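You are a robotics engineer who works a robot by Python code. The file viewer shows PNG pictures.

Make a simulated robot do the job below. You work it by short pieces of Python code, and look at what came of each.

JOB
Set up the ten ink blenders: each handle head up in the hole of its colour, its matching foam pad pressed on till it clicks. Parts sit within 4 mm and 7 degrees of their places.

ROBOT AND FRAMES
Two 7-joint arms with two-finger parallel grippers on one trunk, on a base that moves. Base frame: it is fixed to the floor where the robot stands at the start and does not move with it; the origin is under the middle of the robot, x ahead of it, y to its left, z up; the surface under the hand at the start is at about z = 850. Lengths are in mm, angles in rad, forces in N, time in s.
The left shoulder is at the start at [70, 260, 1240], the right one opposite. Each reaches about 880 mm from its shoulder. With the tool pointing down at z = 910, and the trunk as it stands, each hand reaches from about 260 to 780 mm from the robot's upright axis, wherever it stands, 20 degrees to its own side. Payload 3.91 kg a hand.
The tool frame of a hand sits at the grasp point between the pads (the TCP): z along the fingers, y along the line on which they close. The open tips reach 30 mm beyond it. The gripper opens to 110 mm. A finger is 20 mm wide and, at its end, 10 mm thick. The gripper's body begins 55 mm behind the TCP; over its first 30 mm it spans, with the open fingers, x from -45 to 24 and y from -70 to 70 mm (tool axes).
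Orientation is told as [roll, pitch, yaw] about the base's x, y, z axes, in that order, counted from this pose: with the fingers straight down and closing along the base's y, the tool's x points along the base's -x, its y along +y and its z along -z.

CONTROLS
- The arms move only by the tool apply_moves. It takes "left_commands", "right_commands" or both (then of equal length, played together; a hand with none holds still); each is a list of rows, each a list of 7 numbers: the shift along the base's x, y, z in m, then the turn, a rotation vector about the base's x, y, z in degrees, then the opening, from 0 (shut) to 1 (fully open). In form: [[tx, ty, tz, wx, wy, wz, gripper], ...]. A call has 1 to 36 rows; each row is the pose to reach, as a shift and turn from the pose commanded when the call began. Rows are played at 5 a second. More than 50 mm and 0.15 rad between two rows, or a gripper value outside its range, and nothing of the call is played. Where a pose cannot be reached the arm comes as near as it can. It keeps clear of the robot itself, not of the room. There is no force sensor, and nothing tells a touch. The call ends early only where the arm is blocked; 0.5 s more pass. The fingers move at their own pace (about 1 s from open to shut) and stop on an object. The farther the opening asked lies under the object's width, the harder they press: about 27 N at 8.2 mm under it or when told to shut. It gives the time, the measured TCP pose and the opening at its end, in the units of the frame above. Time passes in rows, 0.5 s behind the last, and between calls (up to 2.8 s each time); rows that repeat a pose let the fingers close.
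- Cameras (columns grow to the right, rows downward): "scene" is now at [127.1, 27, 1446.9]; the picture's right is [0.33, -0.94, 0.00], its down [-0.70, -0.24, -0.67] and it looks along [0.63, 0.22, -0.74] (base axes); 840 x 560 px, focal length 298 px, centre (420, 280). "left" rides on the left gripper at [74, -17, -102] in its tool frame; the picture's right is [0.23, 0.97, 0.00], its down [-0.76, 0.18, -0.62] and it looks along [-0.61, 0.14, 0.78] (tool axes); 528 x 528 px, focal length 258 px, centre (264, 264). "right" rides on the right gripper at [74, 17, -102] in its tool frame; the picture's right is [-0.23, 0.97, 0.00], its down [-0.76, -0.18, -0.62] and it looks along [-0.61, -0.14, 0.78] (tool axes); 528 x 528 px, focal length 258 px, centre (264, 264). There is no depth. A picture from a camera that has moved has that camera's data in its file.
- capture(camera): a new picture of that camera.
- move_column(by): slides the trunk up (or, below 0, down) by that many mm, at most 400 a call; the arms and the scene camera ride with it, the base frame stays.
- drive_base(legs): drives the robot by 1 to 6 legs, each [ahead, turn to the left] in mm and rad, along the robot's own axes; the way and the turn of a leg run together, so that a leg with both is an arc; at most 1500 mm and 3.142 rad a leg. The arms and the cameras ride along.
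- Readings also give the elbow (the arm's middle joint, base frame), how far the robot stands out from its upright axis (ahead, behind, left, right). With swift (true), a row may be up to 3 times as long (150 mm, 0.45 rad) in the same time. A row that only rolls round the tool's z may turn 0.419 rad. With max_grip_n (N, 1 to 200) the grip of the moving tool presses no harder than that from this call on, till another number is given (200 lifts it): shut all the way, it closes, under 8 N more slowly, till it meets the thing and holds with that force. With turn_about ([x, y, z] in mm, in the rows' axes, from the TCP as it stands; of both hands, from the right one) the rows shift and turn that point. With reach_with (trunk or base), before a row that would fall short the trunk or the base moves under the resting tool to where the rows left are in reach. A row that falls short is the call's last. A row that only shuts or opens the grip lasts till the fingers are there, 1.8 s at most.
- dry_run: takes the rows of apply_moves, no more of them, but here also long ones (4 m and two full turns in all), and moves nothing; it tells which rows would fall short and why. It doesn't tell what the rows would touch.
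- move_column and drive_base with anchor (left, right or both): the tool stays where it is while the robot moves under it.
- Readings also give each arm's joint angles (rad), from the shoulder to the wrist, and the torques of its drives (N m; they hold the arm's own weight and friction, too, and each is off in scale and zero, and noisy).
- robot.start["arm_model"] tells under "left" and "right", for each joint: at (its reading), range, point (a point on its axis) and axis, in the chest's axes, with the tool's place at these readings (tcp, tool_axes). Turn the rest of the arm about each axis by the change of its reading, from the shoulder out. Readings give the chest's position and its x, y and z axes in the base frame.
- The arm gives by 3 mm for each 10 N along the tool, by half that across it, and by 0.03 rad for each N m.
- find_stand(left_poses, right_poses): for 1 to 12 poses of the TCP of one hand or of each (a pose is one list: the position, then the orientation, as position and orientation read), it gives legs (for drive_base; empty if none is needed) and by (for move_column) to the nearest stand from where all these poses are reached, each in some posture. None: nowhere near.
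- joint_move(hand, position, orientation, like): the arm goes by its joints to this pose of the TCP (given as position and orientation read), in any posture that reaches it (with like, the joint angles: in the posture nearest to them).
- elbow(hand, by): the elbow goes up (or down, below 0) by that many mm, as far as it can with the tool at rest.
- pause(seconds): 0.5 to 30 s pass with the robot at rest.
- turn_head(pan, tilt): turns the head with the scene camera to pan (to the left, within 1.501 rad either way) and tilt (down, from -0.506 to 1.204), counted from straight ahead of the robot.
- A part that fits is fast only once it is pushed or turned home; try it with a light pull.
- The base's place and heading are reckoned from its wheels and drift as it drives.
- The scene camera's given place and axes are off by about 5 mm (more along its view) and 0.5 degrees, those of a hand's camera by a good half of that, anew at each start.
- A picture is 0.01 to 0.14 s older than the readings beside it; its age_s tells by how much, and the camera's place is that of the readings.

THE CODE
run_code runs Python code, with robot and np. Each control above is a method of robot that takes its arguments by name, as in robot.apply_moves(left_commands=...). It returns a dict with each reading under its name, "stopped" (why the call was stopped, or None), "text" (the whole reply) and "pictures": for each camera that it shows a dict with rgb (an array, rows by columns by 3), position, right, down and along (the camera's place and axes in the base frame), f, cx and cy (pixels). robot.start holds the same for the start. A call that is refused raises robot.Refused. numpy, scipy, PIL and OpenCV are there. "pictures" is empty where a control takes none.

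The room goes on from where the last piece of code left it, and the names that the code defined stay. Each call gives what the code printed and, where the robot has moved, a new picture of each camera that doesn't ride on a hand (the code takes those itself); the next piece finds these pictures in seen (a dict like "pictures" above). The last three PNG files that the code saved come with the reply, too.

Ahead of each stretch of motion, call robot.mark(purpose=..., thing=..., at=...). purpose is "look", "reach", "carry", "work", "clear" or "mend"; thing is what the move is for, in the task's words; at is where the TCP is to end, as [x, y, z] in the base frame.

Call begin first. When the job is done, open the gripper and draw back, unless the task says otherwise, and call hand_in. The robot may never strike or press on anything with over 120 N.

Request:
begin()

```text
The code runs in /workdir/runs/start0.
time_s: 0.0
left_position: [464.6, 430.2, 1126.0]
left_orientation: [0.0, 0.001, 0.001]
left_grip_width: 109.8
left_joint angles: [-0.581, 2.346, 0.511, 1.918, -1.129, 0.508, 2.452]
left_joint torques: [14.57, 10.8, 4.73, -4.13, -0.18, 0.05, -0.08]
left_elbow: [244.2, 519.5, 1455.4]
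right_position: [455.4, -28.6, 1125.4]
right_orientation: [0.0, -0.001, -0.001]
right_grip_width: 110.3
right_joint angles: [2.049, 0.098, -1.696, 1.798, -1.384, 0.445, -3.0]
right_joint torques: [21.3, 2.65, 5.46, -3.95, 0.08, -0.02, 0.12]
right_elbow: [410.5, -267.0, 1412.8]
trunk travel left (down, up): [-750.0, 190.0]
robot x, y, heading: [2.0, 3.3, -0.003]
stands out: [518.0, 284.0, 604.0, 331.0]
chest position: [0.6, 1.3, 1239.5]
chest axes: [[1.0, 0.0, -0.0002], [0.0, 1.0, -0.0002], [0.0002, 0.0002, 1.0]]
head pan, tilt: [0.335, 0.834]
at 0 s; pictures: scene
```

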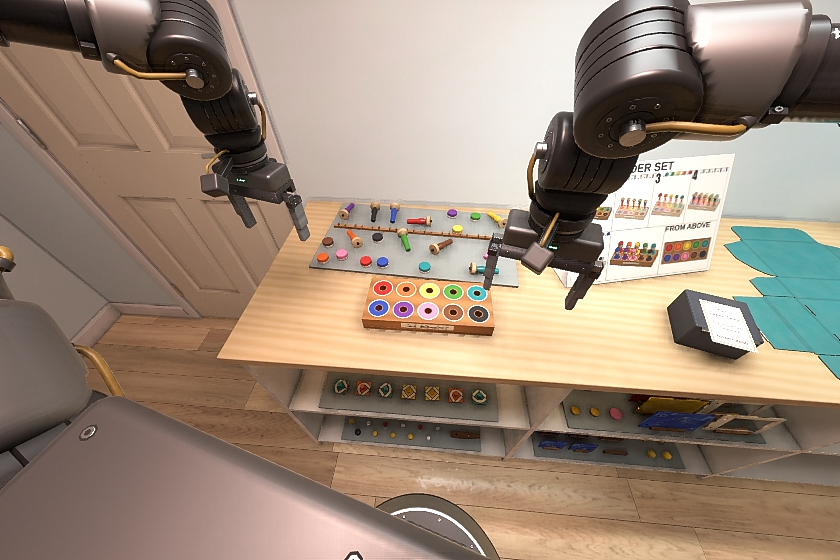

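```python
import numpy as np, cv2, json
from PIL import Image
print(robot.start.keys())
for k,v in robot.start.items():
    if k not in ('pictures','text'): print(k, v)
P={}
for c in ['scene','left','right']:
    r=robot.capture(camera=c)
    p=r['pictures'][c]; P[c]=p
    print(c,{k:v for k,v in p.items() if k!='rgb'})
s=P['scene']['rgb']
Image.fromarray(s[180:350,290:540]).resize((1500,1020),Image.LANCZOS).save('a.png')
Image.fromarray(P['left']['rgb']).resize((1056,1056),Image.LANCZOS).save('b.png')
Image.fromarray(P['right']['rgb']).resize((1056,1056),Image.LANCZOS).save('c.png')
```

```text
dict_keys(['stopped', 'text', 'time_s', 'left_position', 'left_orientation', 'left_grip_width', 'left_joint angles', 'left_joint torques', 'left_elbow', 'right_position', 'right_orientation', 'right_grip_width', 'right_joint angles', 'right_joint torques', 'right_elbow', 'trunk travel left (down, up)', 'robot x, y, heading', 'stands out', 'chest position', 'chest axes', 'head pan, tilt', 'pictures', 'arm_model'])
stopped None
time_s 0.0
left_position [464.6, 430.2, 1126.0]
left_orientation [0.0, 0.001, 0.001]
left_grip_width 109.8
left_joint angles [-0.581, 2.346, 0.511, 1.918, -1.129, 0.508, 2.452]
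left_joint torques [14.57, 10.8, 4.73, -4.13, -0.18, 0.05, -0.08]
left_elbow [244.2, 519.5, 1455.4]
right_position [455.4, -28.6, 1125.4]
right_orientation [0.0, -0.001, -0.001]
right_grip_width 110.3
right_joint angles [2.049, 0.098, -1.696, 1.798, -1.384, 0.445, -3.0]
right_joint torques [21.3, 2.65, 5.46, -3.95, 0.08, -0.02, 0.12]
right_elbow [410.5, -267.0, 1412.8]
trunk travel left (down, up) [-750.0, 190.0]
robot x, y, heading [2.0, 3.3, -0.003]
stands out [518.0, 284.0, 604.0, 331.0]
chest position [0.6, 1.3, 1239.5]
chest axes [[1.0, 0.0, -0.0002], [0.0, 1.0, -0.0002], [0.0002, 0.0002, 1.0]]
head pan, tilt [0.335, 0.834]
arm_model {'left': {'at': [-0.5805, 2.3452, 0.51103, 1.91829, -1.12853, 0.50789, 2.45289], 'range': [[-1.15192, 2.96706], [-0.40143, 2.56563], [-2.56563, 2.56563], [0.03491, 2.51327], [-1.46608, 1.46608], [-2.00713, 2.00713], [-3.00197, 3.00197]], 'point': [[69.8, 187.6, 0.1], [69.8, 259.9, 0.1], [113.3, 341.1, 66.5], [243.4, 519.8, 215.7], [435.0, 405.9, 144.0], [464.1, 429.9, 76.3], [464.2, 429.9, 21.3]], 'axis': [[0.0, -1.0, -0.0002], [0.8363, 0.0001, -0.5483], [-0.3834, -0.7148, -0.5849], [0.0672, 0.6101, -0.7895], [-0.6742, -0.5556, -0.4866], [-0.636, 0.7717, 0.0001], [-0.0002, -0.0003, 1.0]], 'slides': [False, False, False, False, False, False, False], 'tcp': [464.2, 430.0, -113.7], 'tool_axes': [[-1.0, -0.0006, -0.0002], [-0.0006, 1.0, 0.0003], [0.0002, 0.0003, -1.0]]}, 'right': {'at': [2.04832, 0.09791, -1.69576, 1.79839, -1.38387, 0.44506, -2.99987], 'range': [[-1.15192, 2.96706], [-0.40143, 2.56563], [-2.56563, 2.56563], [0.03491, 2.51327], [-1.46608, 1.46608], [-2.00713, 2.00713], [-3.00197, 3.00197]], 'point': [[69.8, -188.0, 0.1], [69.8, -260.4, 0.0], [170.1, -271.5, 52.0], [408.7, -266.8, 171.1], [422.5, -34.5, 145.6], [455.6, -29.7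, 75.6], [455.6, -29.7, 20.6]], 'axis': [[0.0, -1.0, -0.0002], [0.4597, 0.0002, -0.8881], [0.8838, -0.0979, 0.4574], [-0.4453, 0.1239, 0.8868], [0.8934, 0.1274, 0.4308], [-0.1413, 0.99, 0.0002], [0.0002, 0.0003, -1.0]], 'slides': [False, False, False, False, False, False, False], 'tcp': [455.6, -29.7, -114.4], 'tool_axes': [[-1.0, -0.0001, -0.0002], [-0.0001, 1.0, 0.0003], [0.0002, 0.0003, -1.0]]}}
scene {'position': array([ 127.1,   27. , 1446.9]), 'right': array([ 3.283e-01, -9.446e-01,  1.000e-04]), 'down': array([-0.6999, -0.2434, -0.6715]), 'along': array([ 0.6343,  0.2204, -0.741 ]), 'f': 298.2, 'cx': 420.0, 'cy': 280.0, 'age_s': 0.038}
left {'position': array([ 391.6,  413. , 1228.3]), 'right': array([-2.274e-01,  9.738e-01,  2.000e-04]), 'down': array([0.7617, 0.1778, 0.6231]), 'along': array([ 0.6067,  0.1418, -0.7821]), 'f': 258.0, 'cx': 264.0, 'cy': 264.0, 'age_s': 0.03}
right {'position': array([ 382.3,  -12. , 1227.7]), 'right': array([ 0.2264,  0.9741, -0.001 ]), 'down': array([ 0.7621, -0.1764,  0.6229]), 'along': array([ 0.6066, -0.1418, -0.7822]), 'f': 258.0, 'cx': 264.0, 'cy': 264.0, 'age_s': 0.03}
at 0 s; pictures: a.png, b.png, c.png
```

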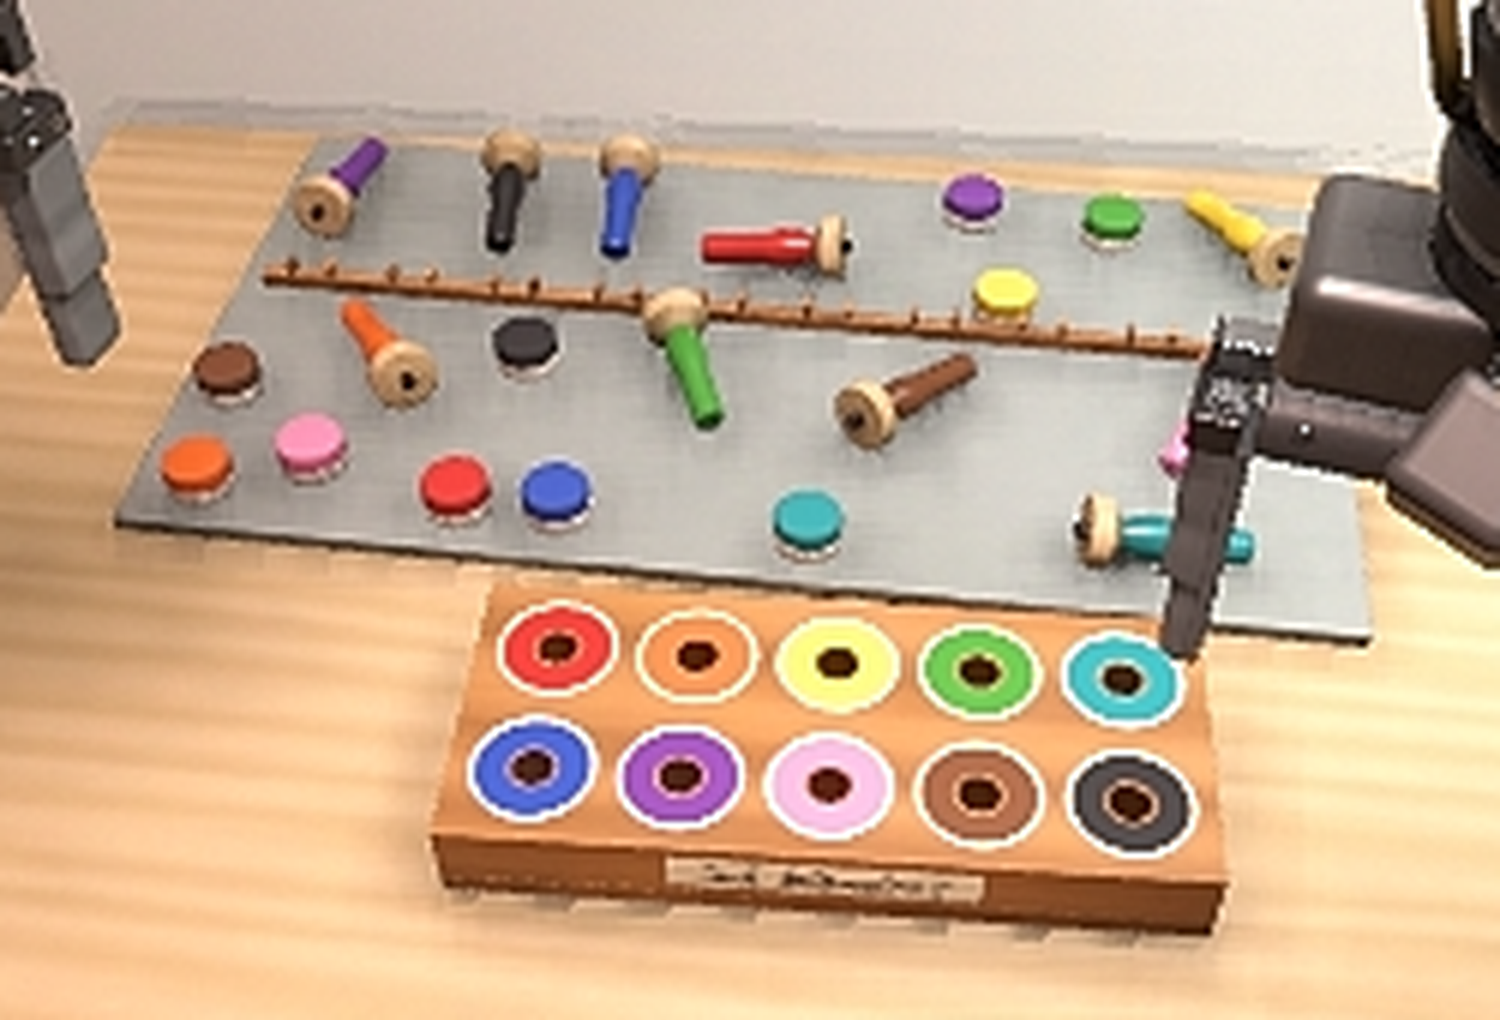

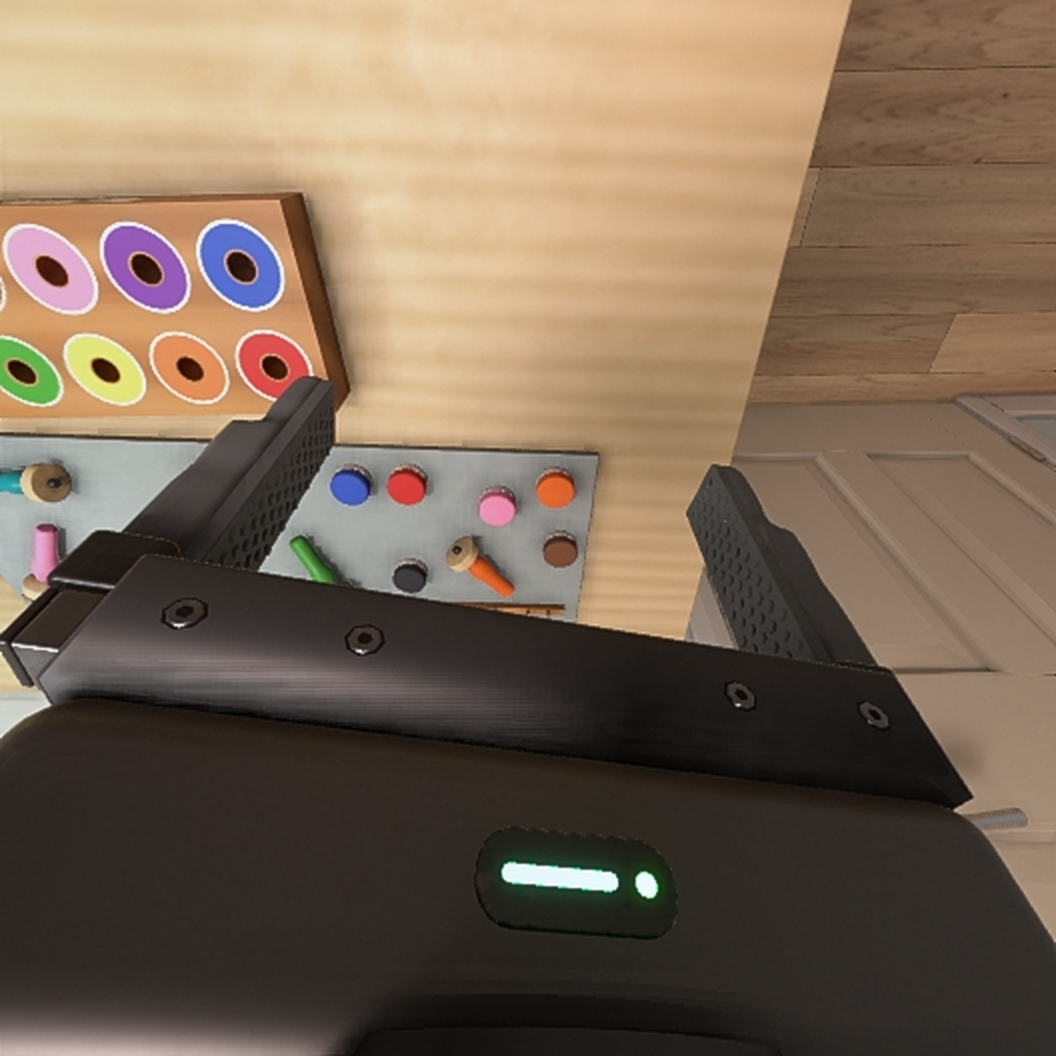

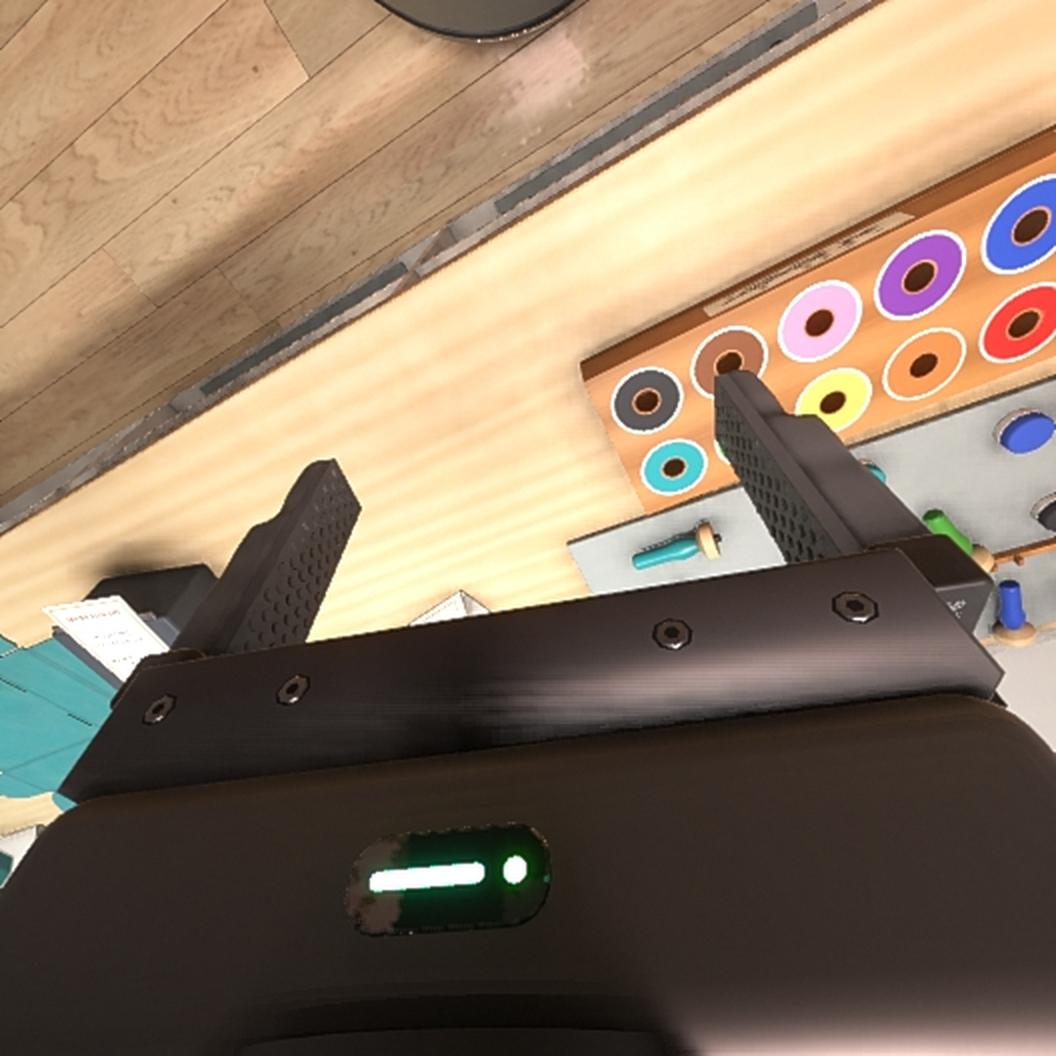

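```python
def crop(img,x0,y0,x1,y1,sc,fn=None,grid=0):
    im=Image.fromarray(np.ascontiguousarray(img[y0:y1,x0:x1])).resize((int((x1-x0)*sc),int((y1-y0)*sc)),Image.BICUBIC)
    if grid:
        a=np.array(im)
        for x in range((x0//grid+1)*grid,x1,grid):
            X=int((x-x0+0.5)*sc); cv2.line(a,(X,0),(X,8),(0,0,255),1); cv2.putText(a,str(x),(X-12,20),0,0.4,(0,0,255),1)
        for y in range((y0//grid+1)*grid,y1,grid):
            Y=int((y-y0+0.5)*sc); cv2.line(a,(0,Y),(8,Y),(0,0,255),1); cv2.putText(a,str(y),(10,Y+4),0,0.4,(0,0,255),1)
        im=Image.fromarray(a)
    if fn: im.save(fn)
    return im
def avgcap(c,n=6):
    ims=[robot.capture(camera=c) for i in range(n)]
    p=dict(ims[-1]['pictures'][c])
    p['rgb']=np.mean([r['pictures'][c]['rgb'].astype(float) for r in ims],0).round().astype(np.uint8)
    print(c,[r['time_s'] for r in ims])
    return p
P0={c:avgcap(c,3) for c in ['scene','left','right']}
crop(P0['scene']['rgb'],580,140,780,360,6,'a.png')
crop(P0['left']['rgb'],130,210,310,320,8,'b.png')
crop(P0['right']['rgb'],280,200,528,330,6,'c.png')
```

```text
Traceback (most recent call last):
  File "code2", line 19, in <module>
    P0={c:avgcap(c,3) for c in ['scene','left','right']}
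          ~~~~~~^^^^^
  File "code2", line 17, in avgcap
    print(c,[r['time_s'] for r in ims])
             ~^^^^^^^^^^
KeyError: 'time_s'
at 0 s; pictures: none, as the robot has not moved
```

```python
def avgcap(c,n=3):
    ims=[robot.capture(camera=c) for i in range(n)]
    p=dict(ims[-1]['pictures'][c])
    p['rgb']=np.mean([r['pictures'][c]['rgb'].astype(float) for r in ims],0).round().astype(np.uint8)
    return p
r=robot.capture(camera='scene'); print(r.keys(), r['text'])
P0={c:avgcap(c,3) for c in ['scene','left','right']}
print(np.abs(P0['scene']['rgb'].astype(float)-P['scene']['rgb']).mean())
crop(P0['scene']['rgb'],580,140,780,360,6,'a.png')
crop(P0['left']['rgb'],130,210,310,320,8,'b.png')
crop(P0['right']['rgb'],280,200,528,330,6,'c.png')
```

```text
dict_keys(['stopped', 'text', 'taken', 'pictures']) taken
0.6609098639455783
at 0 s; pictures: a.png, b.png, c.png
```

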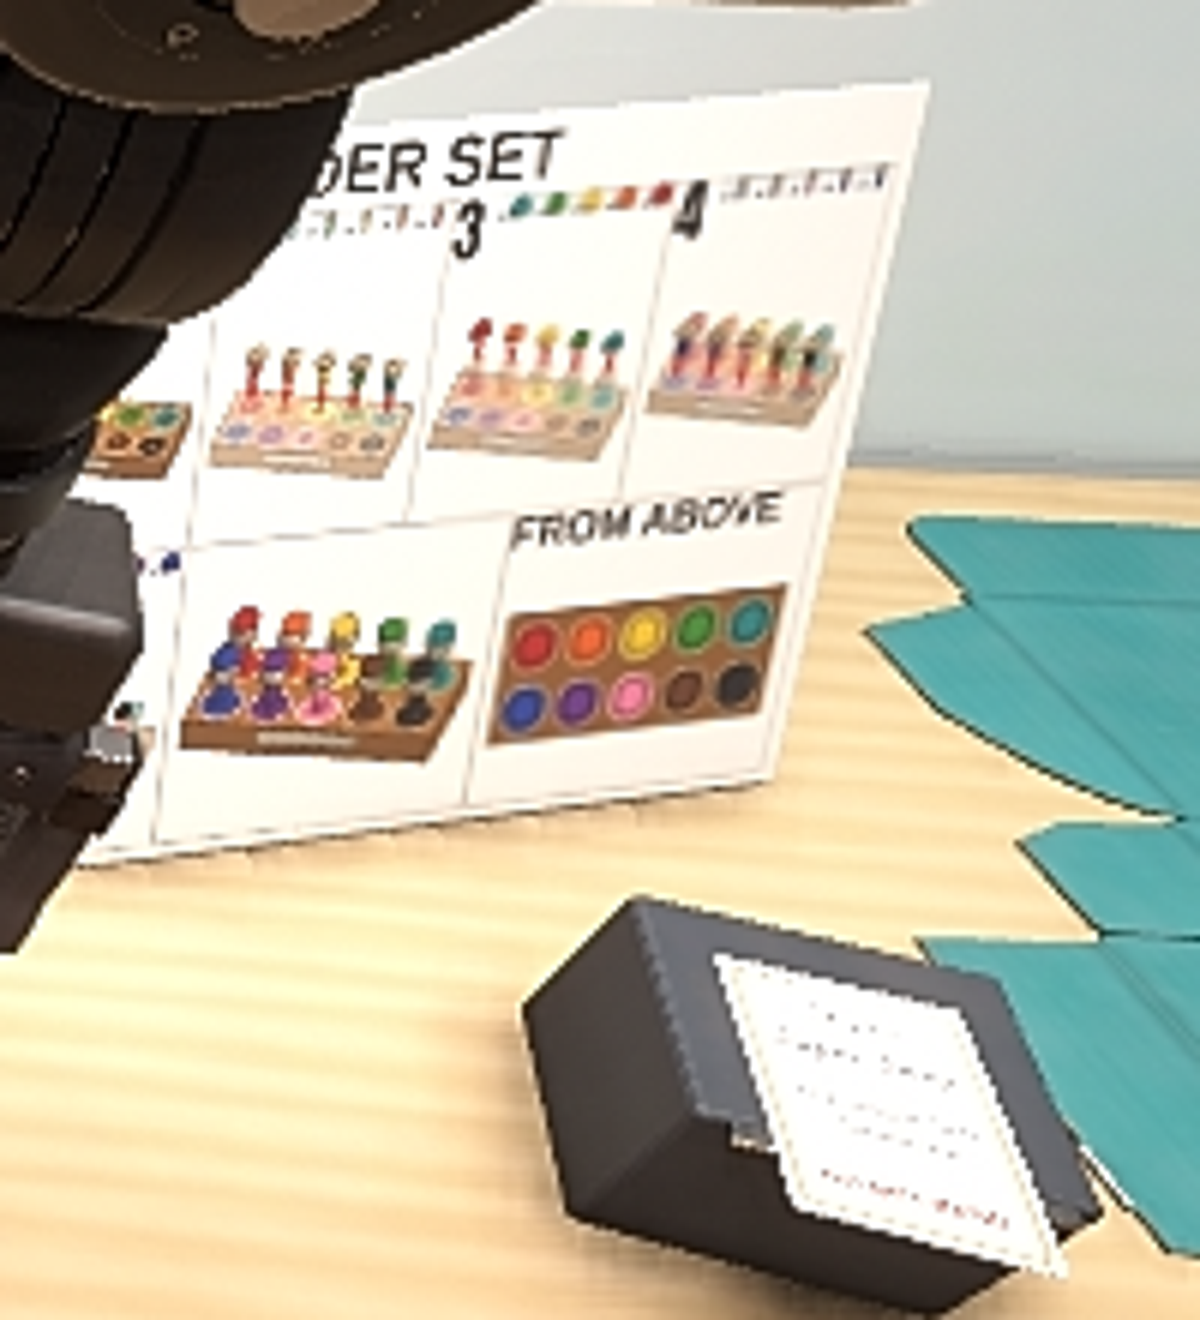

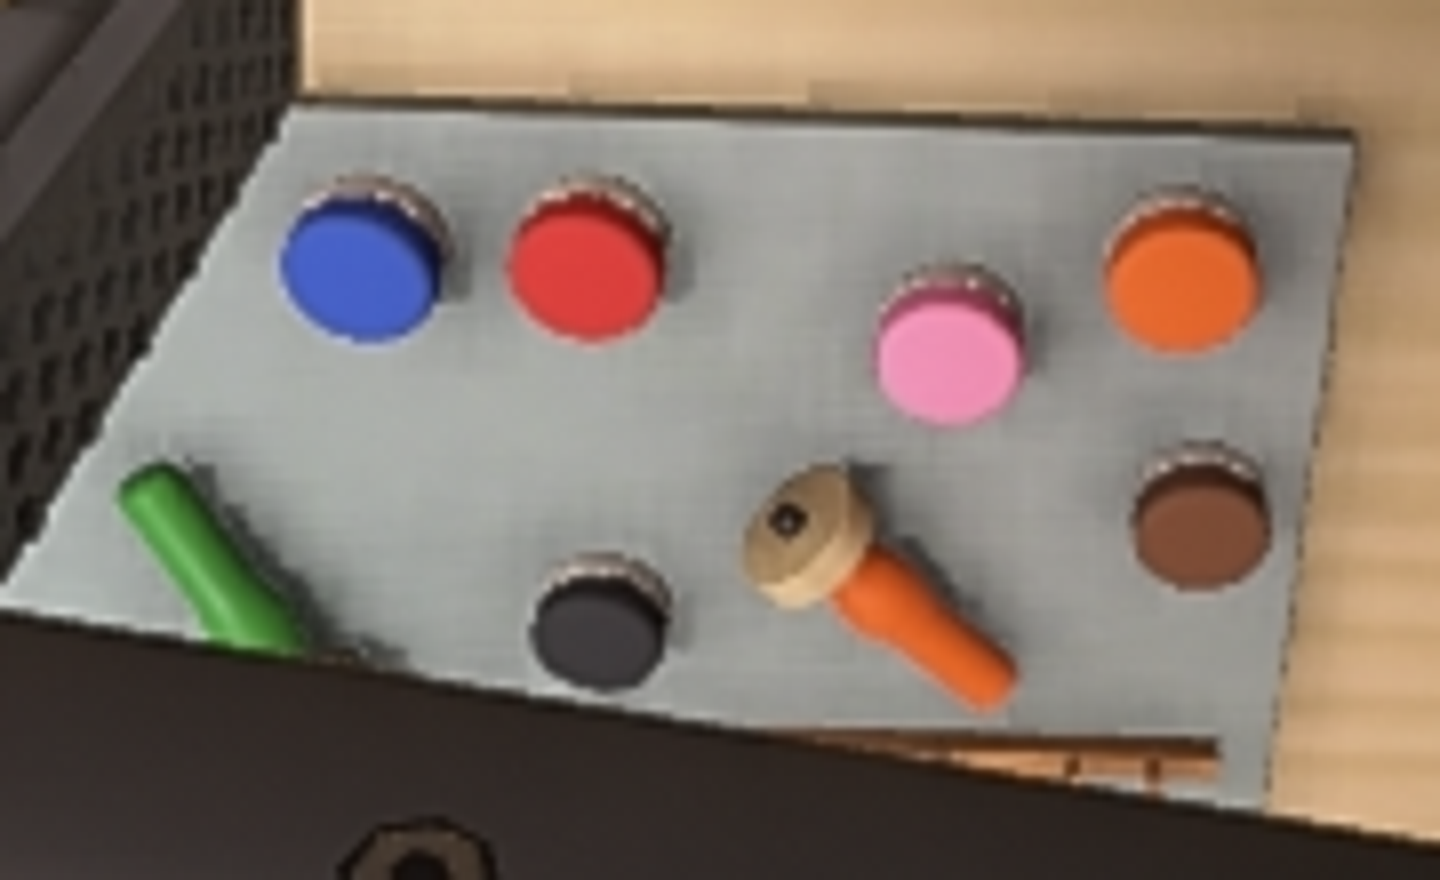

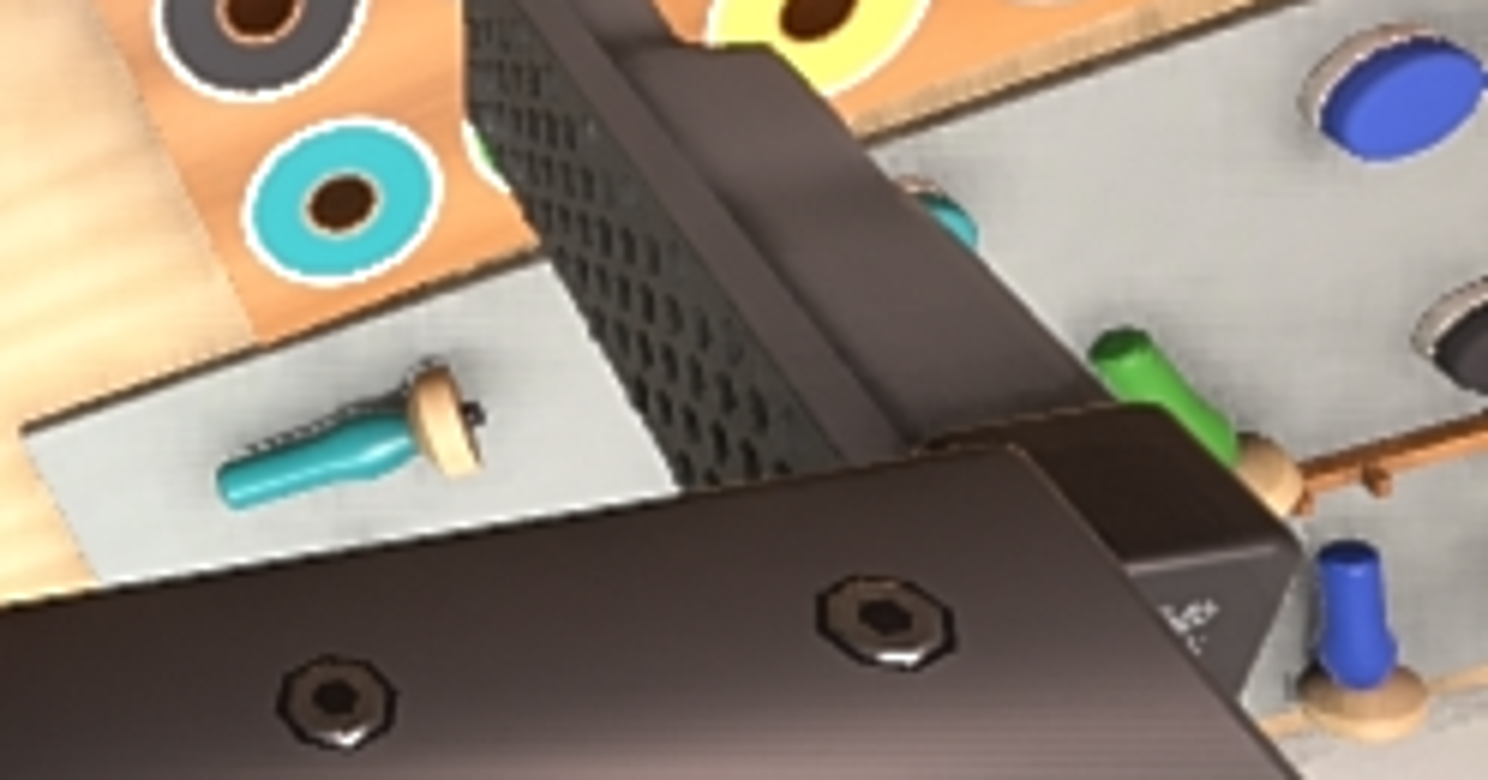

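```python
from scipy.spatial.transform import Rotation as Rot
from scipy.optimize import least_squares
np.set_printoptions(precision=2,suppress=True,linewidth=160)
def ray(p,u,v):
    d=np.array(p['along'])+np.array(p['right'])*(u-p['cx'])/p['f']+np.array(p['down'])*(v-p['cy'])/p['f']
    return np.array(p['position'],float),d/np.linalg.norm(d)
def onz(p,u,v,z):
    o,d=ray(p,u,v); return o+d*(z-o[2])/d[2]
def proj(p,X):
    X=np.asarray(X,float)-p['position']; z=X@p['along']
    return np.stack([p['cx']+p['f']*(X@p['right'])/z,p['cy']+p['f']*(X@p['down'])/z],-1)
def tri(obs):
    A=np.zeros((3,3));b=np.zeros(3)
    for p,u,v in obs:
        o,d=ray(p,u,v);M=np.eye(3)-np.outer(d,d);A+=M;b+=M@o
    X=np.linalg.solve(A,b)
    return X,[np.round(proj(p,X)-[u,v],1) for p,u,v in obs]
def darkc(p,u,v,r=7,th=None):
    # centroid of dark blob near u,v
    g=p['rgb'].astype(float).max(2)
    x0,y0=int(u)-r,int(v)-r
    w=g[y0:y0+2*r+1,x0:x0+2*r+1]
    t=th or (w.min()+35)
    m=(w<t).astype(np.uint8)
    n,l=cv2.connectedComponents(m)
    k=l[r,r]
    if k==0: return None
    ys,xs=np.nonzero(l==k)
    return x0+xs.mean(),y0+ys.mean(),len(xs)
S,L,R_=P0['scene'],P0['left'],P0['right']
hs={'red':(557,648),'orange':(697,655),'yellow':(837,663),'green':(980,671),'teal':(1122,679),'blue':(532,767),'purple':(680,776),'pink':(829,785),'brown':(980,794),'black':(1131,803)}
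hs={k:(290+u/6-.5,180+v/6-.5) for k,(u,v) in hs.items()}
hl={'red':(274,369),'orange':(189,369),'yellow':(104,370),'green':(21,371),'blue':(240,265),'purple':(146,268),'pink':(51,271)}
hr={'black':(647,401),'teal':(673,467),'pink':(820,322),'purple':(919,276),'blue':(1030,226),'yellow':(832,402),'orange':(924,365),'red':(1023,323)}
for k in hs:
    ob=[(S,hs[k][0]+.5,hs[k][1]+.5)]
    if k in hl: ob.append((L,hl[k][0]/2,hl[k][1]/2))
    if k in hr: ob.append((R_,hr[k][0]/2,hr[k][1]/2))
    if len(ob)>1: print(k,*tri(ob))
    if len(ob)>2: print('   LR',*tri(ob[1:]))
# mat corners
print('mat FL',tri([(S,290+117/6,180+520/6),(L,130+1355/8,210+143/8)]))
print('mat FR',tri([(S,290+1370/6,180+634/6),(R_,280+22/6,200+436/6)]))
print('blue pad',tri([(S,290+556/6,180+487/6),(L,130+357/8,210+280/8),(R_,280+1405/6,200+108/6)]))
print('red pad',tri([(S,290+455/6,180+481/6),(L,130+585/8,210+278/8)]))
print('orange pad',tri([(S,290+196/6,180+460/6),(L,130+1181/8,210+291/8)]))
print('stand FL top',tri([(S,290+432/6,180+834/6),(L,280/2,199/2)]))
print('stand FL bot',tri([(S,290+443/6,180+884/6),(L,301/2,194/2)]))
print('stand FR top',tri([(S,290+1228/6,180+881/6),(R_,582/2,378/2)]))
print('stand FR bot',tri([(S,290+1216/6,180+930/6),(R_,581/2,362/2)]))
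```

```text
red [557.95 275.11 883.23] [array([-0. , -1.4]), array([ 0.5, -3.4]), array([-1.4,  1.4])]
   LR [558.58 275.51 885.54] [array([ 0.2, -2.2]), array([0.1, 2.4])]
orange [572.26 218.58 883.94] [array([-0.2, -1.2]), array([ 0.3, -2.4]), array([-1.3,  0.7])]
   LR [572.66 219.31 885.98] [array([ 0.1, -1.4]), array([0.1, 1.5])]
yellow [586.73 161.9  883.78] [array([-0., -1.]), array([ 0.3, -2.1]), array([-0.7,  0.6])]
   LR [587.11 162.42 885.35] [array([ 0.1, -1.3]), array([0.2, 1.2])]
green [603.   104.29 881.66] [array([ 0.3, -0.7]), array([ 0.4, -1.2])]
teal [614.95  48.84 883.38] [array([-0.2, -0.3]), array([-0.4, -0.3])]
blue [497.12 259.12 883.21] [array([-0.1, -1.1]), array([ 0.2, -2.4]), array([-1.8,  0.9])]
   LR [497.65 259.65 885.21] [array([ 0. , -1.5]), array([-0.1,  1.6])]
purple [511.99 202.91 882.78] [array([-0.3, -1. ]), array([ 0. , -2.5]), array([-1.5,  1.1])]
   LR [512.35 203.74 884.61] [array([-0. , -1.6]), array([-0. ,  1.6])]
pink [526.8  146.52 883.28] [array([-0.4, -1.1]), array([ 0. , -2.4]), array([-1.4,  0.9])]
   LR [527.11 147.61 885.24] [array([-0.1, -1.6]), array([0.1, 1.4])]
black [554.77  33.26 883.73] [array([-0.4, -0.4]), array([-0.9, -0.3])]
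mat FL (array([600.01, 527.48, 834.41]), [array([ 0.9, -1. ]), array([ 1.3, -1.8])])
mat FR (array([702.62, -48.39, 852.12]), [array([-0.1, -0. ]), array([-0.1,  0. ])])
blue pad (array([660.69, 322.78, 867.61]), [array([ 0. , -1.4]), array([ 0.4, -2.4]), array([-0.9,  0.4])])
red pad (array([652.39, 369.45, 863.77]), [array([ 0.6, -1.2]), array([ 0.8, -2.1])])
orange pad (array([628.93, 494.66, 859.77]), [array([ 0.9, -1.3]), array([ 1.2, -2.3])])
stand FL top (array([458.64, 282.79, 876.39]), [array([ 0.5, -0.6]), array([ 0.7, -1.5])])
stand FL bot (array([459.1 , 283.19, 841.53]), [array([ 0.7, -0.8]), array([ 0.9, -1.8])])
stand FR top (array([524.35,  -8.31, 892.71]), [array([-0.1, -0.1]), array([-0.2,  0. ])])
stand FR bot (array([526.51,  -8.31, 857.68]), [array([-0.8, -0.5]), array([-1.4, -0.1])])
at 0 s; pictures: none, as the robot has not moved
```

```python
def ortho(p,x0,x1,y0,y1,z,sc=2,grid=50,fn=None):
    xs=x1-(np.arange(int((x1-x0)*sc))+.5)/sc; ys=y1-(np.arange(int((y1-y0)*sc))+.5)/sc
    X,Y=np.meshgrid(xs,ys,indexing='ij')
    uv=proj(p,np.stack([X,Y,np.full_like(X,z)],-1)).astype(np.float32)-0.5
    a=cv2.remap(np.ascontiguousarray(p['rgb']),uv[...,0],uv[...,1],cv2.INTER_CUBIC)
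    if grid:
        b=a.copy()
        for x in range(int(np.ceil(x0/grid))*grid,int(x1)+1,grid):
            r=int((x1-x)*sc); cv2.line(b,(0,r),(b.shape[1],r),(0,0,0),1); cv2.putText(a,str(x),(2,r-2),0,0.45,(0,0,255),1);cv2.putText(b,str(x),(2,r-2),0,0.45,(0,0,255),1)
        for y in range(int(np.ceil(y0/grid))*grid,int(y1)+1,grid):
            c=int((y1-y)*sc); cv2.line(b,(c,0),(c,b.shape[0]),(0,0,0),1); cv2.putText(a,str(y),(c+2,12),0,0.45,(0,0,255),1);cv2.putText(b,str(y),(c+2,12),0,0.45,(0,0,255),1)
        a=cv2.addWeighted(a,.7,b,.3,0)
    if fn: Image.fromarray(a).save(fn)
    return a
ortho(S,400,1000,-150,600,865,2,fn='a.png')
ortho(L,400,1000,-150,600,865,2,fn='b.png')
ortho(R_,400,1000,-150,600,865,2,fn='c.png')
```

```text
at 0 s; pictures: a.png, b.png, c.png
```

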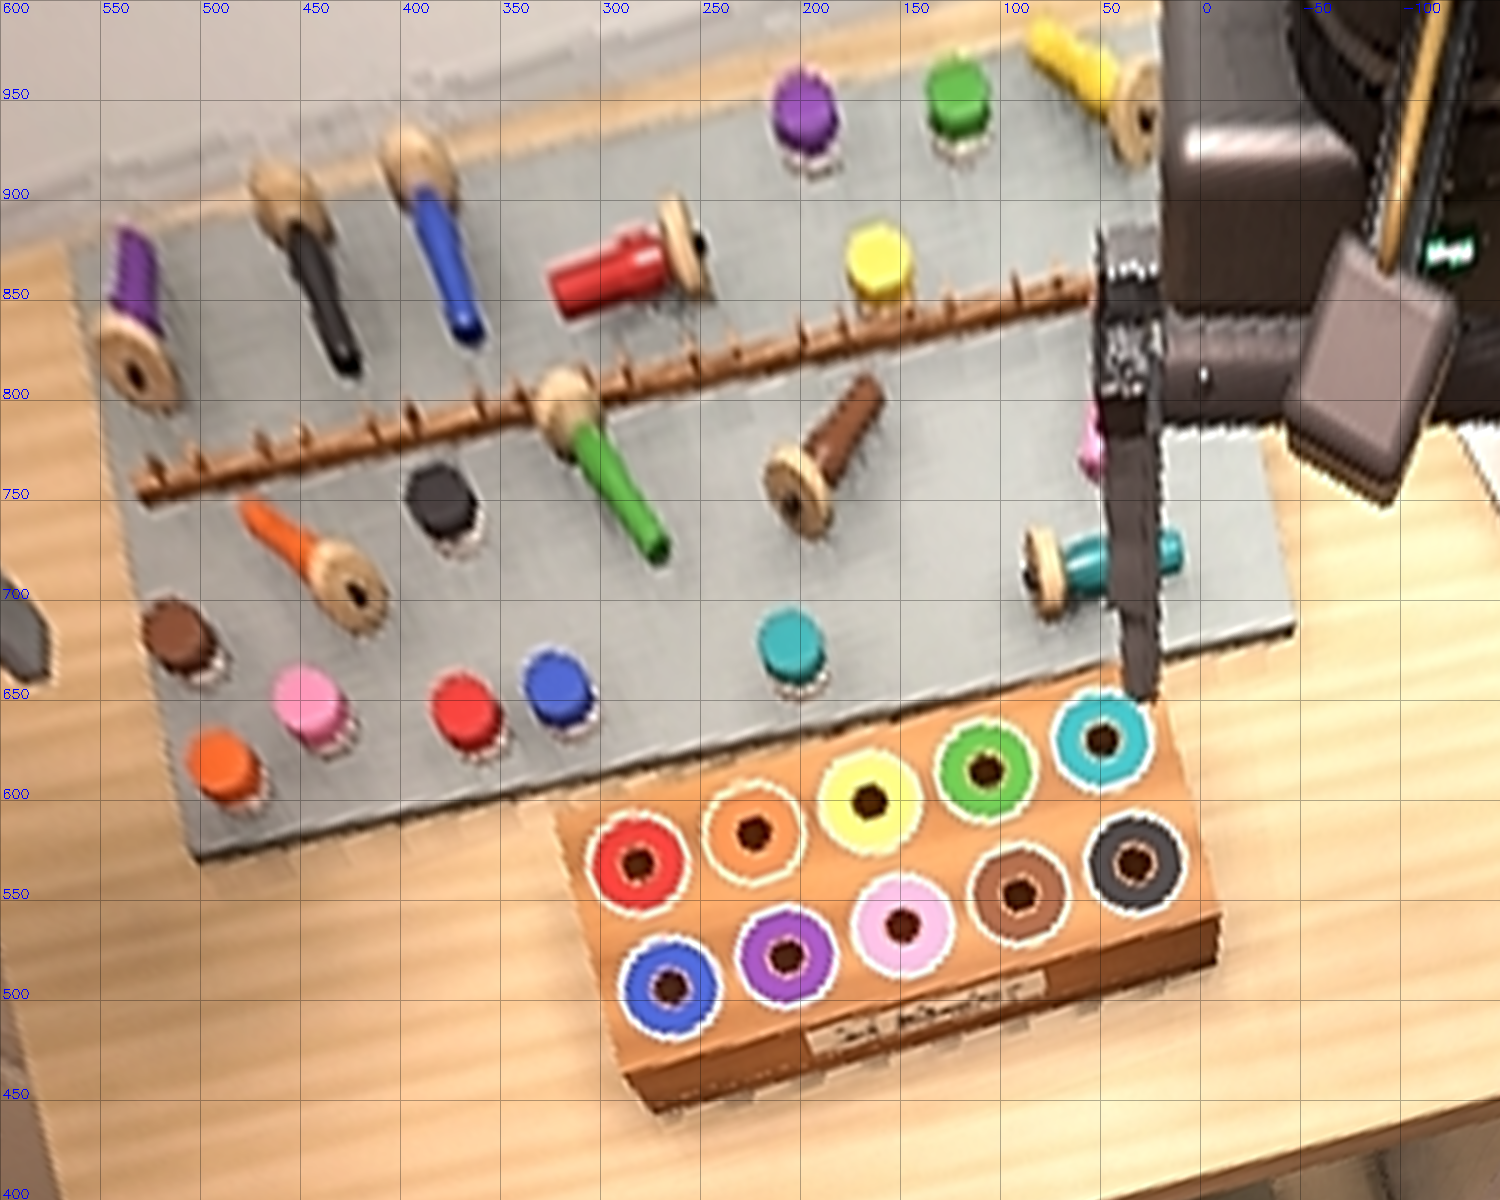

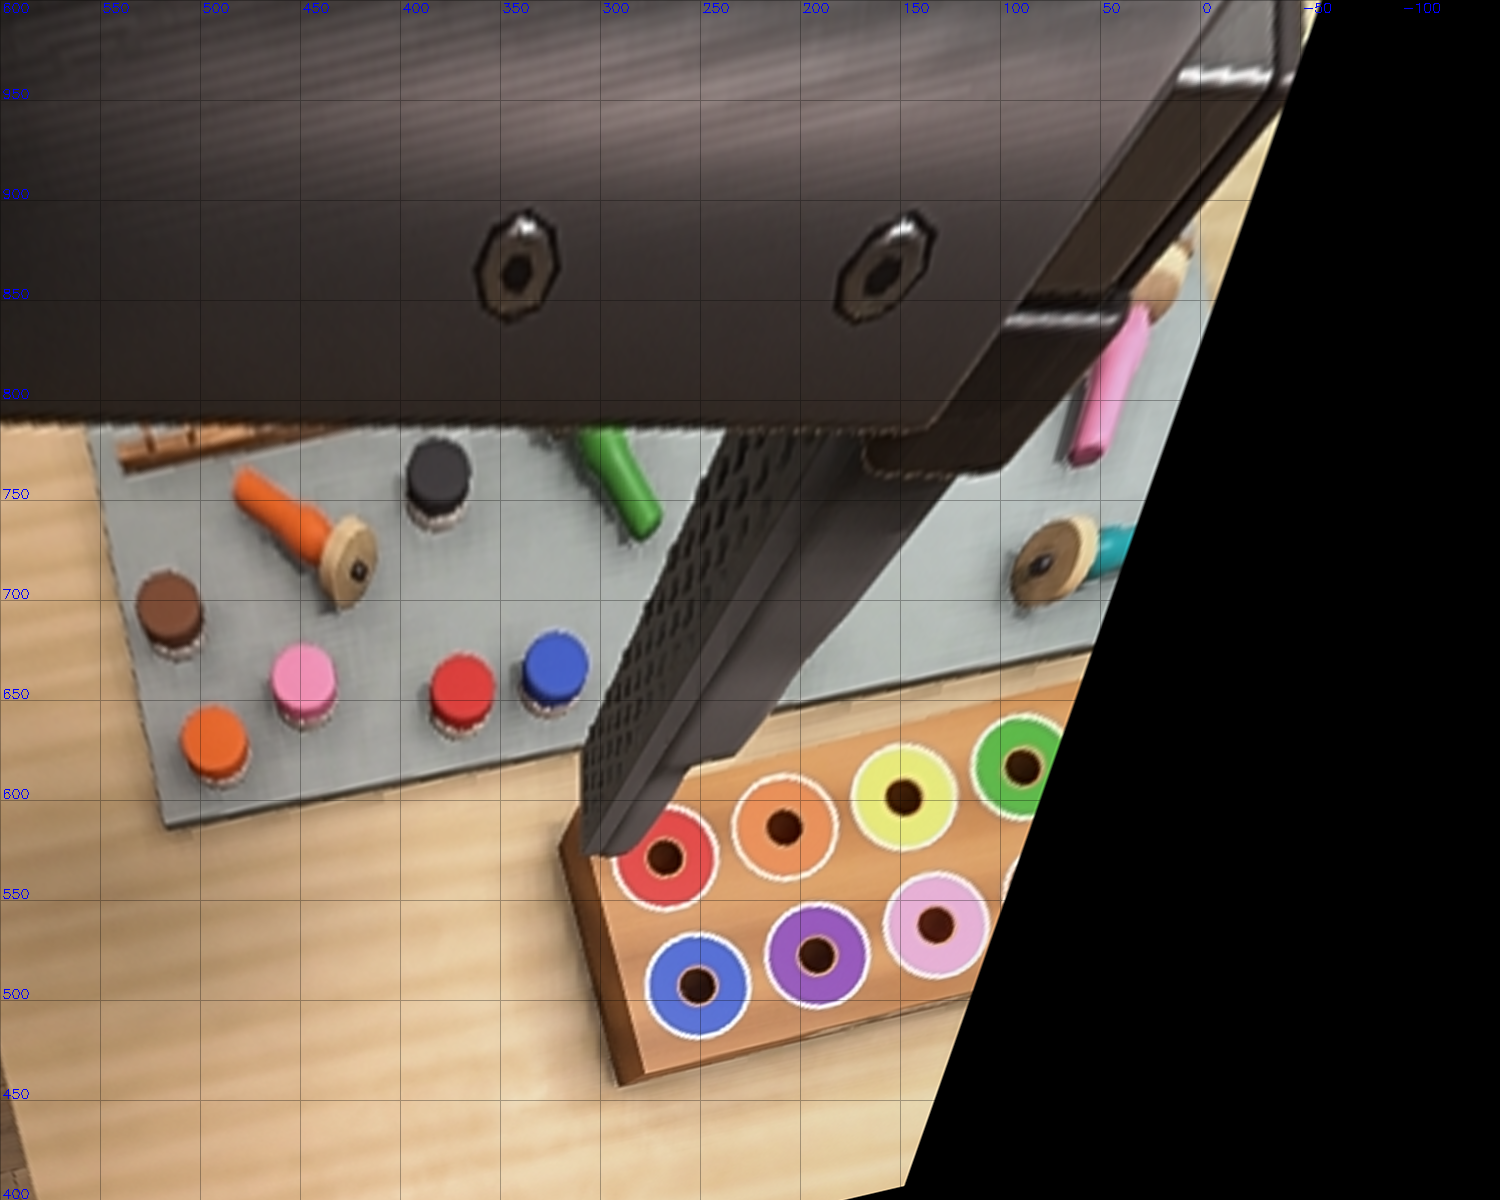

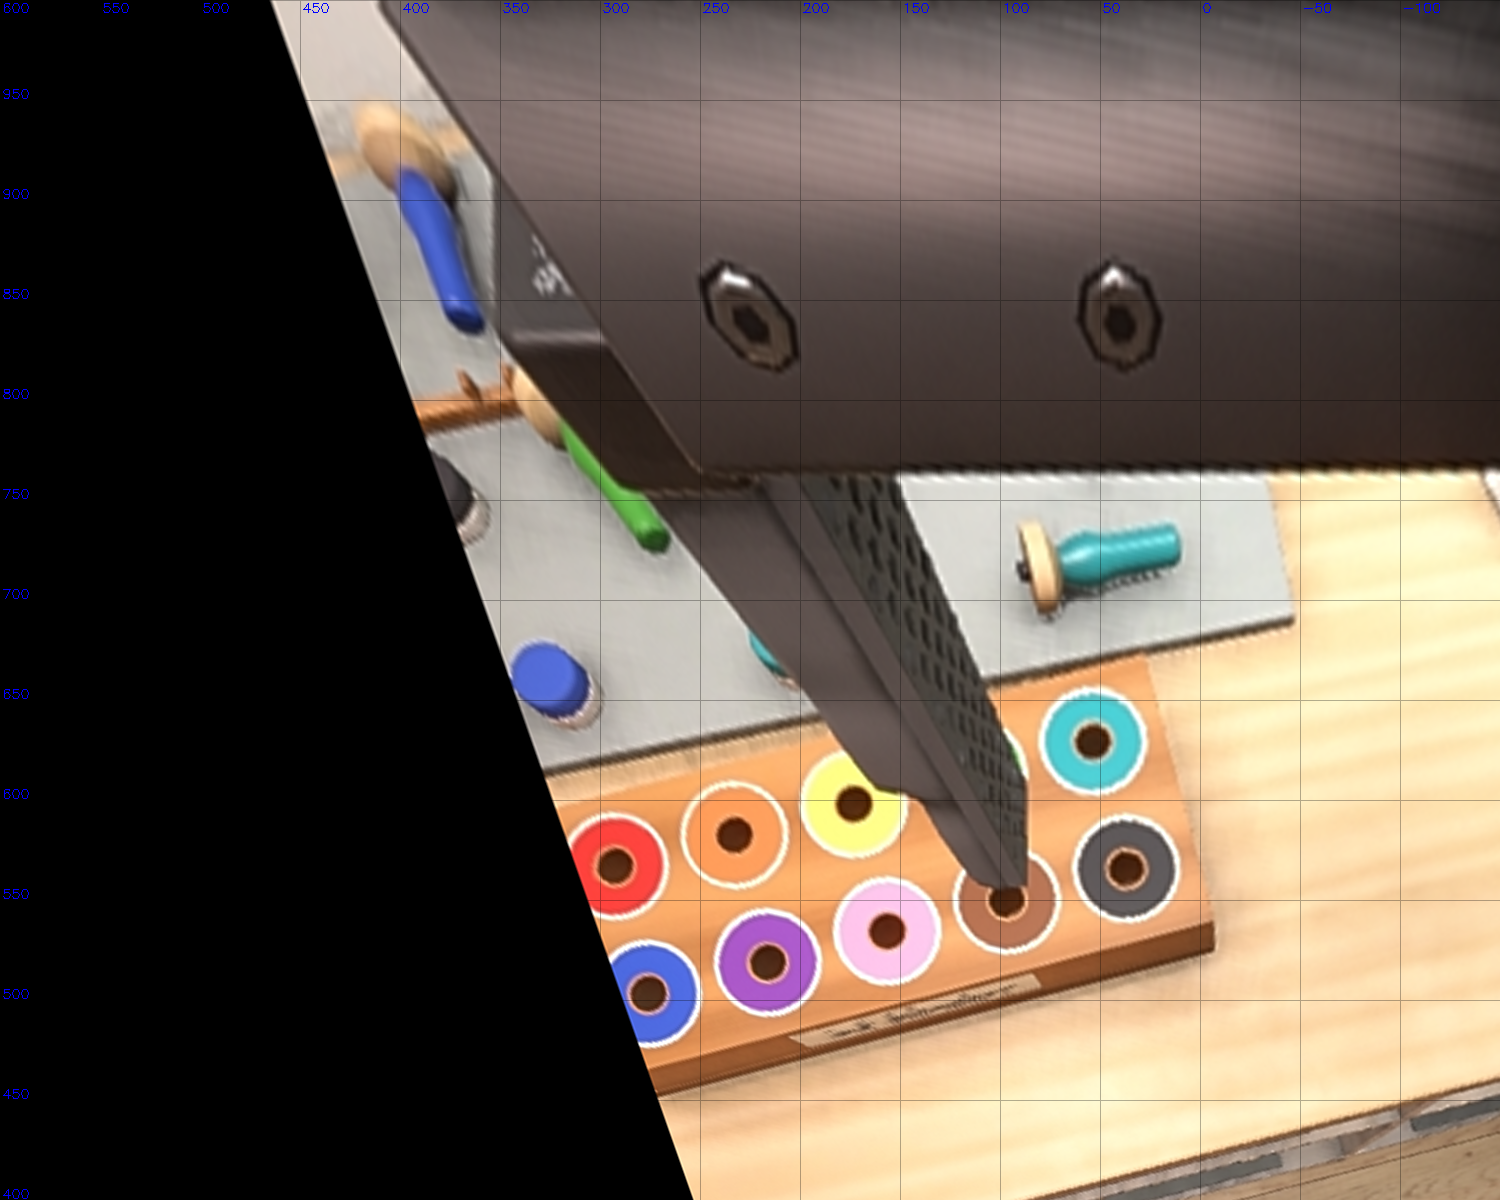

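```python
AM=robot.start['arm_model']
def fk(hand,q,full=False):
    m=AM[hand]; Rm=np.eye(3); t=np.zeros(3); pts=[];axs=[]
    for i in range(7):
        a=np.array(m['axis'][i]);a=a/np.linalg.norm(a);p=np.array(m['point'][i])
        pts.append(Rm@p+t);axs.append(Rm@a)
        th=q[i]-m['at'][i]
        K=np.array([[0,-a[2],a[1]],[a[2],0,-a[0]],[-a[1],a[0],0]])
        Ri=np.eye(3)+np.sin(th)*K+(1-np.cos(th))*K@K
        t=t+Rm@(p-Ri@p);Rm=Rm@Ri
    pos=Rm@np.array(m['tcp'])+t; Rt=Rm@np.array(m['tool_axes']).T
    if full: return pos,Rt,np.array(pts),np.array(axs)
    return pos,Rt
R0=np.diag([-1.,1,-1])
def rpy2R(o): return Rot.from_euler('xyz',o).as_matrix()@R0
def R2rpy(R): return Rot.from_matrix(R@R0).as_euler('xyz')
for h in AM:
    print(h,fk(h,np.zeros(7),True))
# table edge, shelf
for nm,u,v,z in [('edge',220,357,850),('edge',420,372,850),('edge',800,404,850),('back',310,202,850),('back',500,208,850),('back',800,220,850),('floor',320,443,0),('floor',500,458,0),('floor',700,478,0)]:
    X=onz(S,u,v,z);print(nm,X,X[0]*.97+X[1]*.245)
crop(S['rgb'],300,420,560,560,4,'a.png',20)
crop(R_['rgb'],120,0,380,140,4,'b.png',20)
for pose in [[[900,380,890,0,0,0]],[[950,300,890,0,0,0]],[[1000,300,890,0,0,0]]]:
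    print(robot.find_stand(left_poses=pose)['text'])
print(robot.find_stand(right_poses=[[950,55,890,0,0,0]])['text'])
```

```text
left (array([  69.86,  260.17, -877.91]), array([[-1., -0.,  0.],
       [-0.,  1.,  0.],
       [-0.,  0., -1.]]), array([[  69.8 ,  187.6 ,    0.1 ],
       [  69.81,  259.9 ,    0.1 ],
       [  69.81,  259.87, -113.45],
       [ 100.85,  259.94, -378.32],
       [  69.9 ,  260.  , -610.41],
       [  69.91,  260.  , -687.91],
       [  69.86,  260.08, -742.91]]), array([[ 0., -1., -0.],
       [ 1., -0.,  0.],
       [-0., -0.,  1.],
       [ 0., -1., -0.],
       [ 1.,  0.,  0.],
       [ 0., -1., -0.],
       [-0., -0.,  1.]]))
right (array([  69.92, -260.36, -877.93]), array([[-1., -0.,  0.],
       [-0.,  1.,  0.],
       [-0.,  0., -1.]]), array([[  69.8 , -188.  ,    0.1 ],
       [  69.72, -260.4 ,    0.12],
       [  69.81, -260.37, -113.4 ],
       [ 100.86, -260.3 , -378.3 ],
       [  69.93, -260.31, -610.35],
       [  69.91, -260.35, -687.93],
       [  69.93, -260.33, -742.93]]), array([[ 0., -1., -0.],
       [-1.,  0., -0.],
       [ 0.,  0., -1.],
       [ 0., -1., -0.],
       [-1., -0., -0.],
       [ 0., -1., -0.],
       [ 0.,  0., -1.]]))
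edge [279.44 543.37 850.  ] 404.18216347479586
edge [390.47 118.47 850.  ] 407.7869826034274
edge [ 572.75 -607.6   850.  ] 406.70772607045114
back [862.17 694.76 850.  ] 1006.5197134441123
back [1046.28   53.56  850.  ] 1028.0088780629417
back [1303.12 -893.67  850.  ] 1045.0783572877717
floor [312.04 554.69   0.  ] 438.57559885694644
floor [ 513.08 -198.95    0.  ] 448.9499993662573
floor [ 709.68 -982.69    0.  ] 447.6298816605029
legs: [[0.0, 1.107], [167.7, 0.0], [0.0, -2.154]]
by: -100.0
legs: [[0.0, -0.464], [167.7, 0.0], [0.0, -0.059]]
by: -100.0
legs: None
by: None
legs: [[0.0, -0.464], [167.7, 0.0], [0.0, 1.511]]
by: -100.0
at 0 s; pictures: scene, a.png, b.png
```

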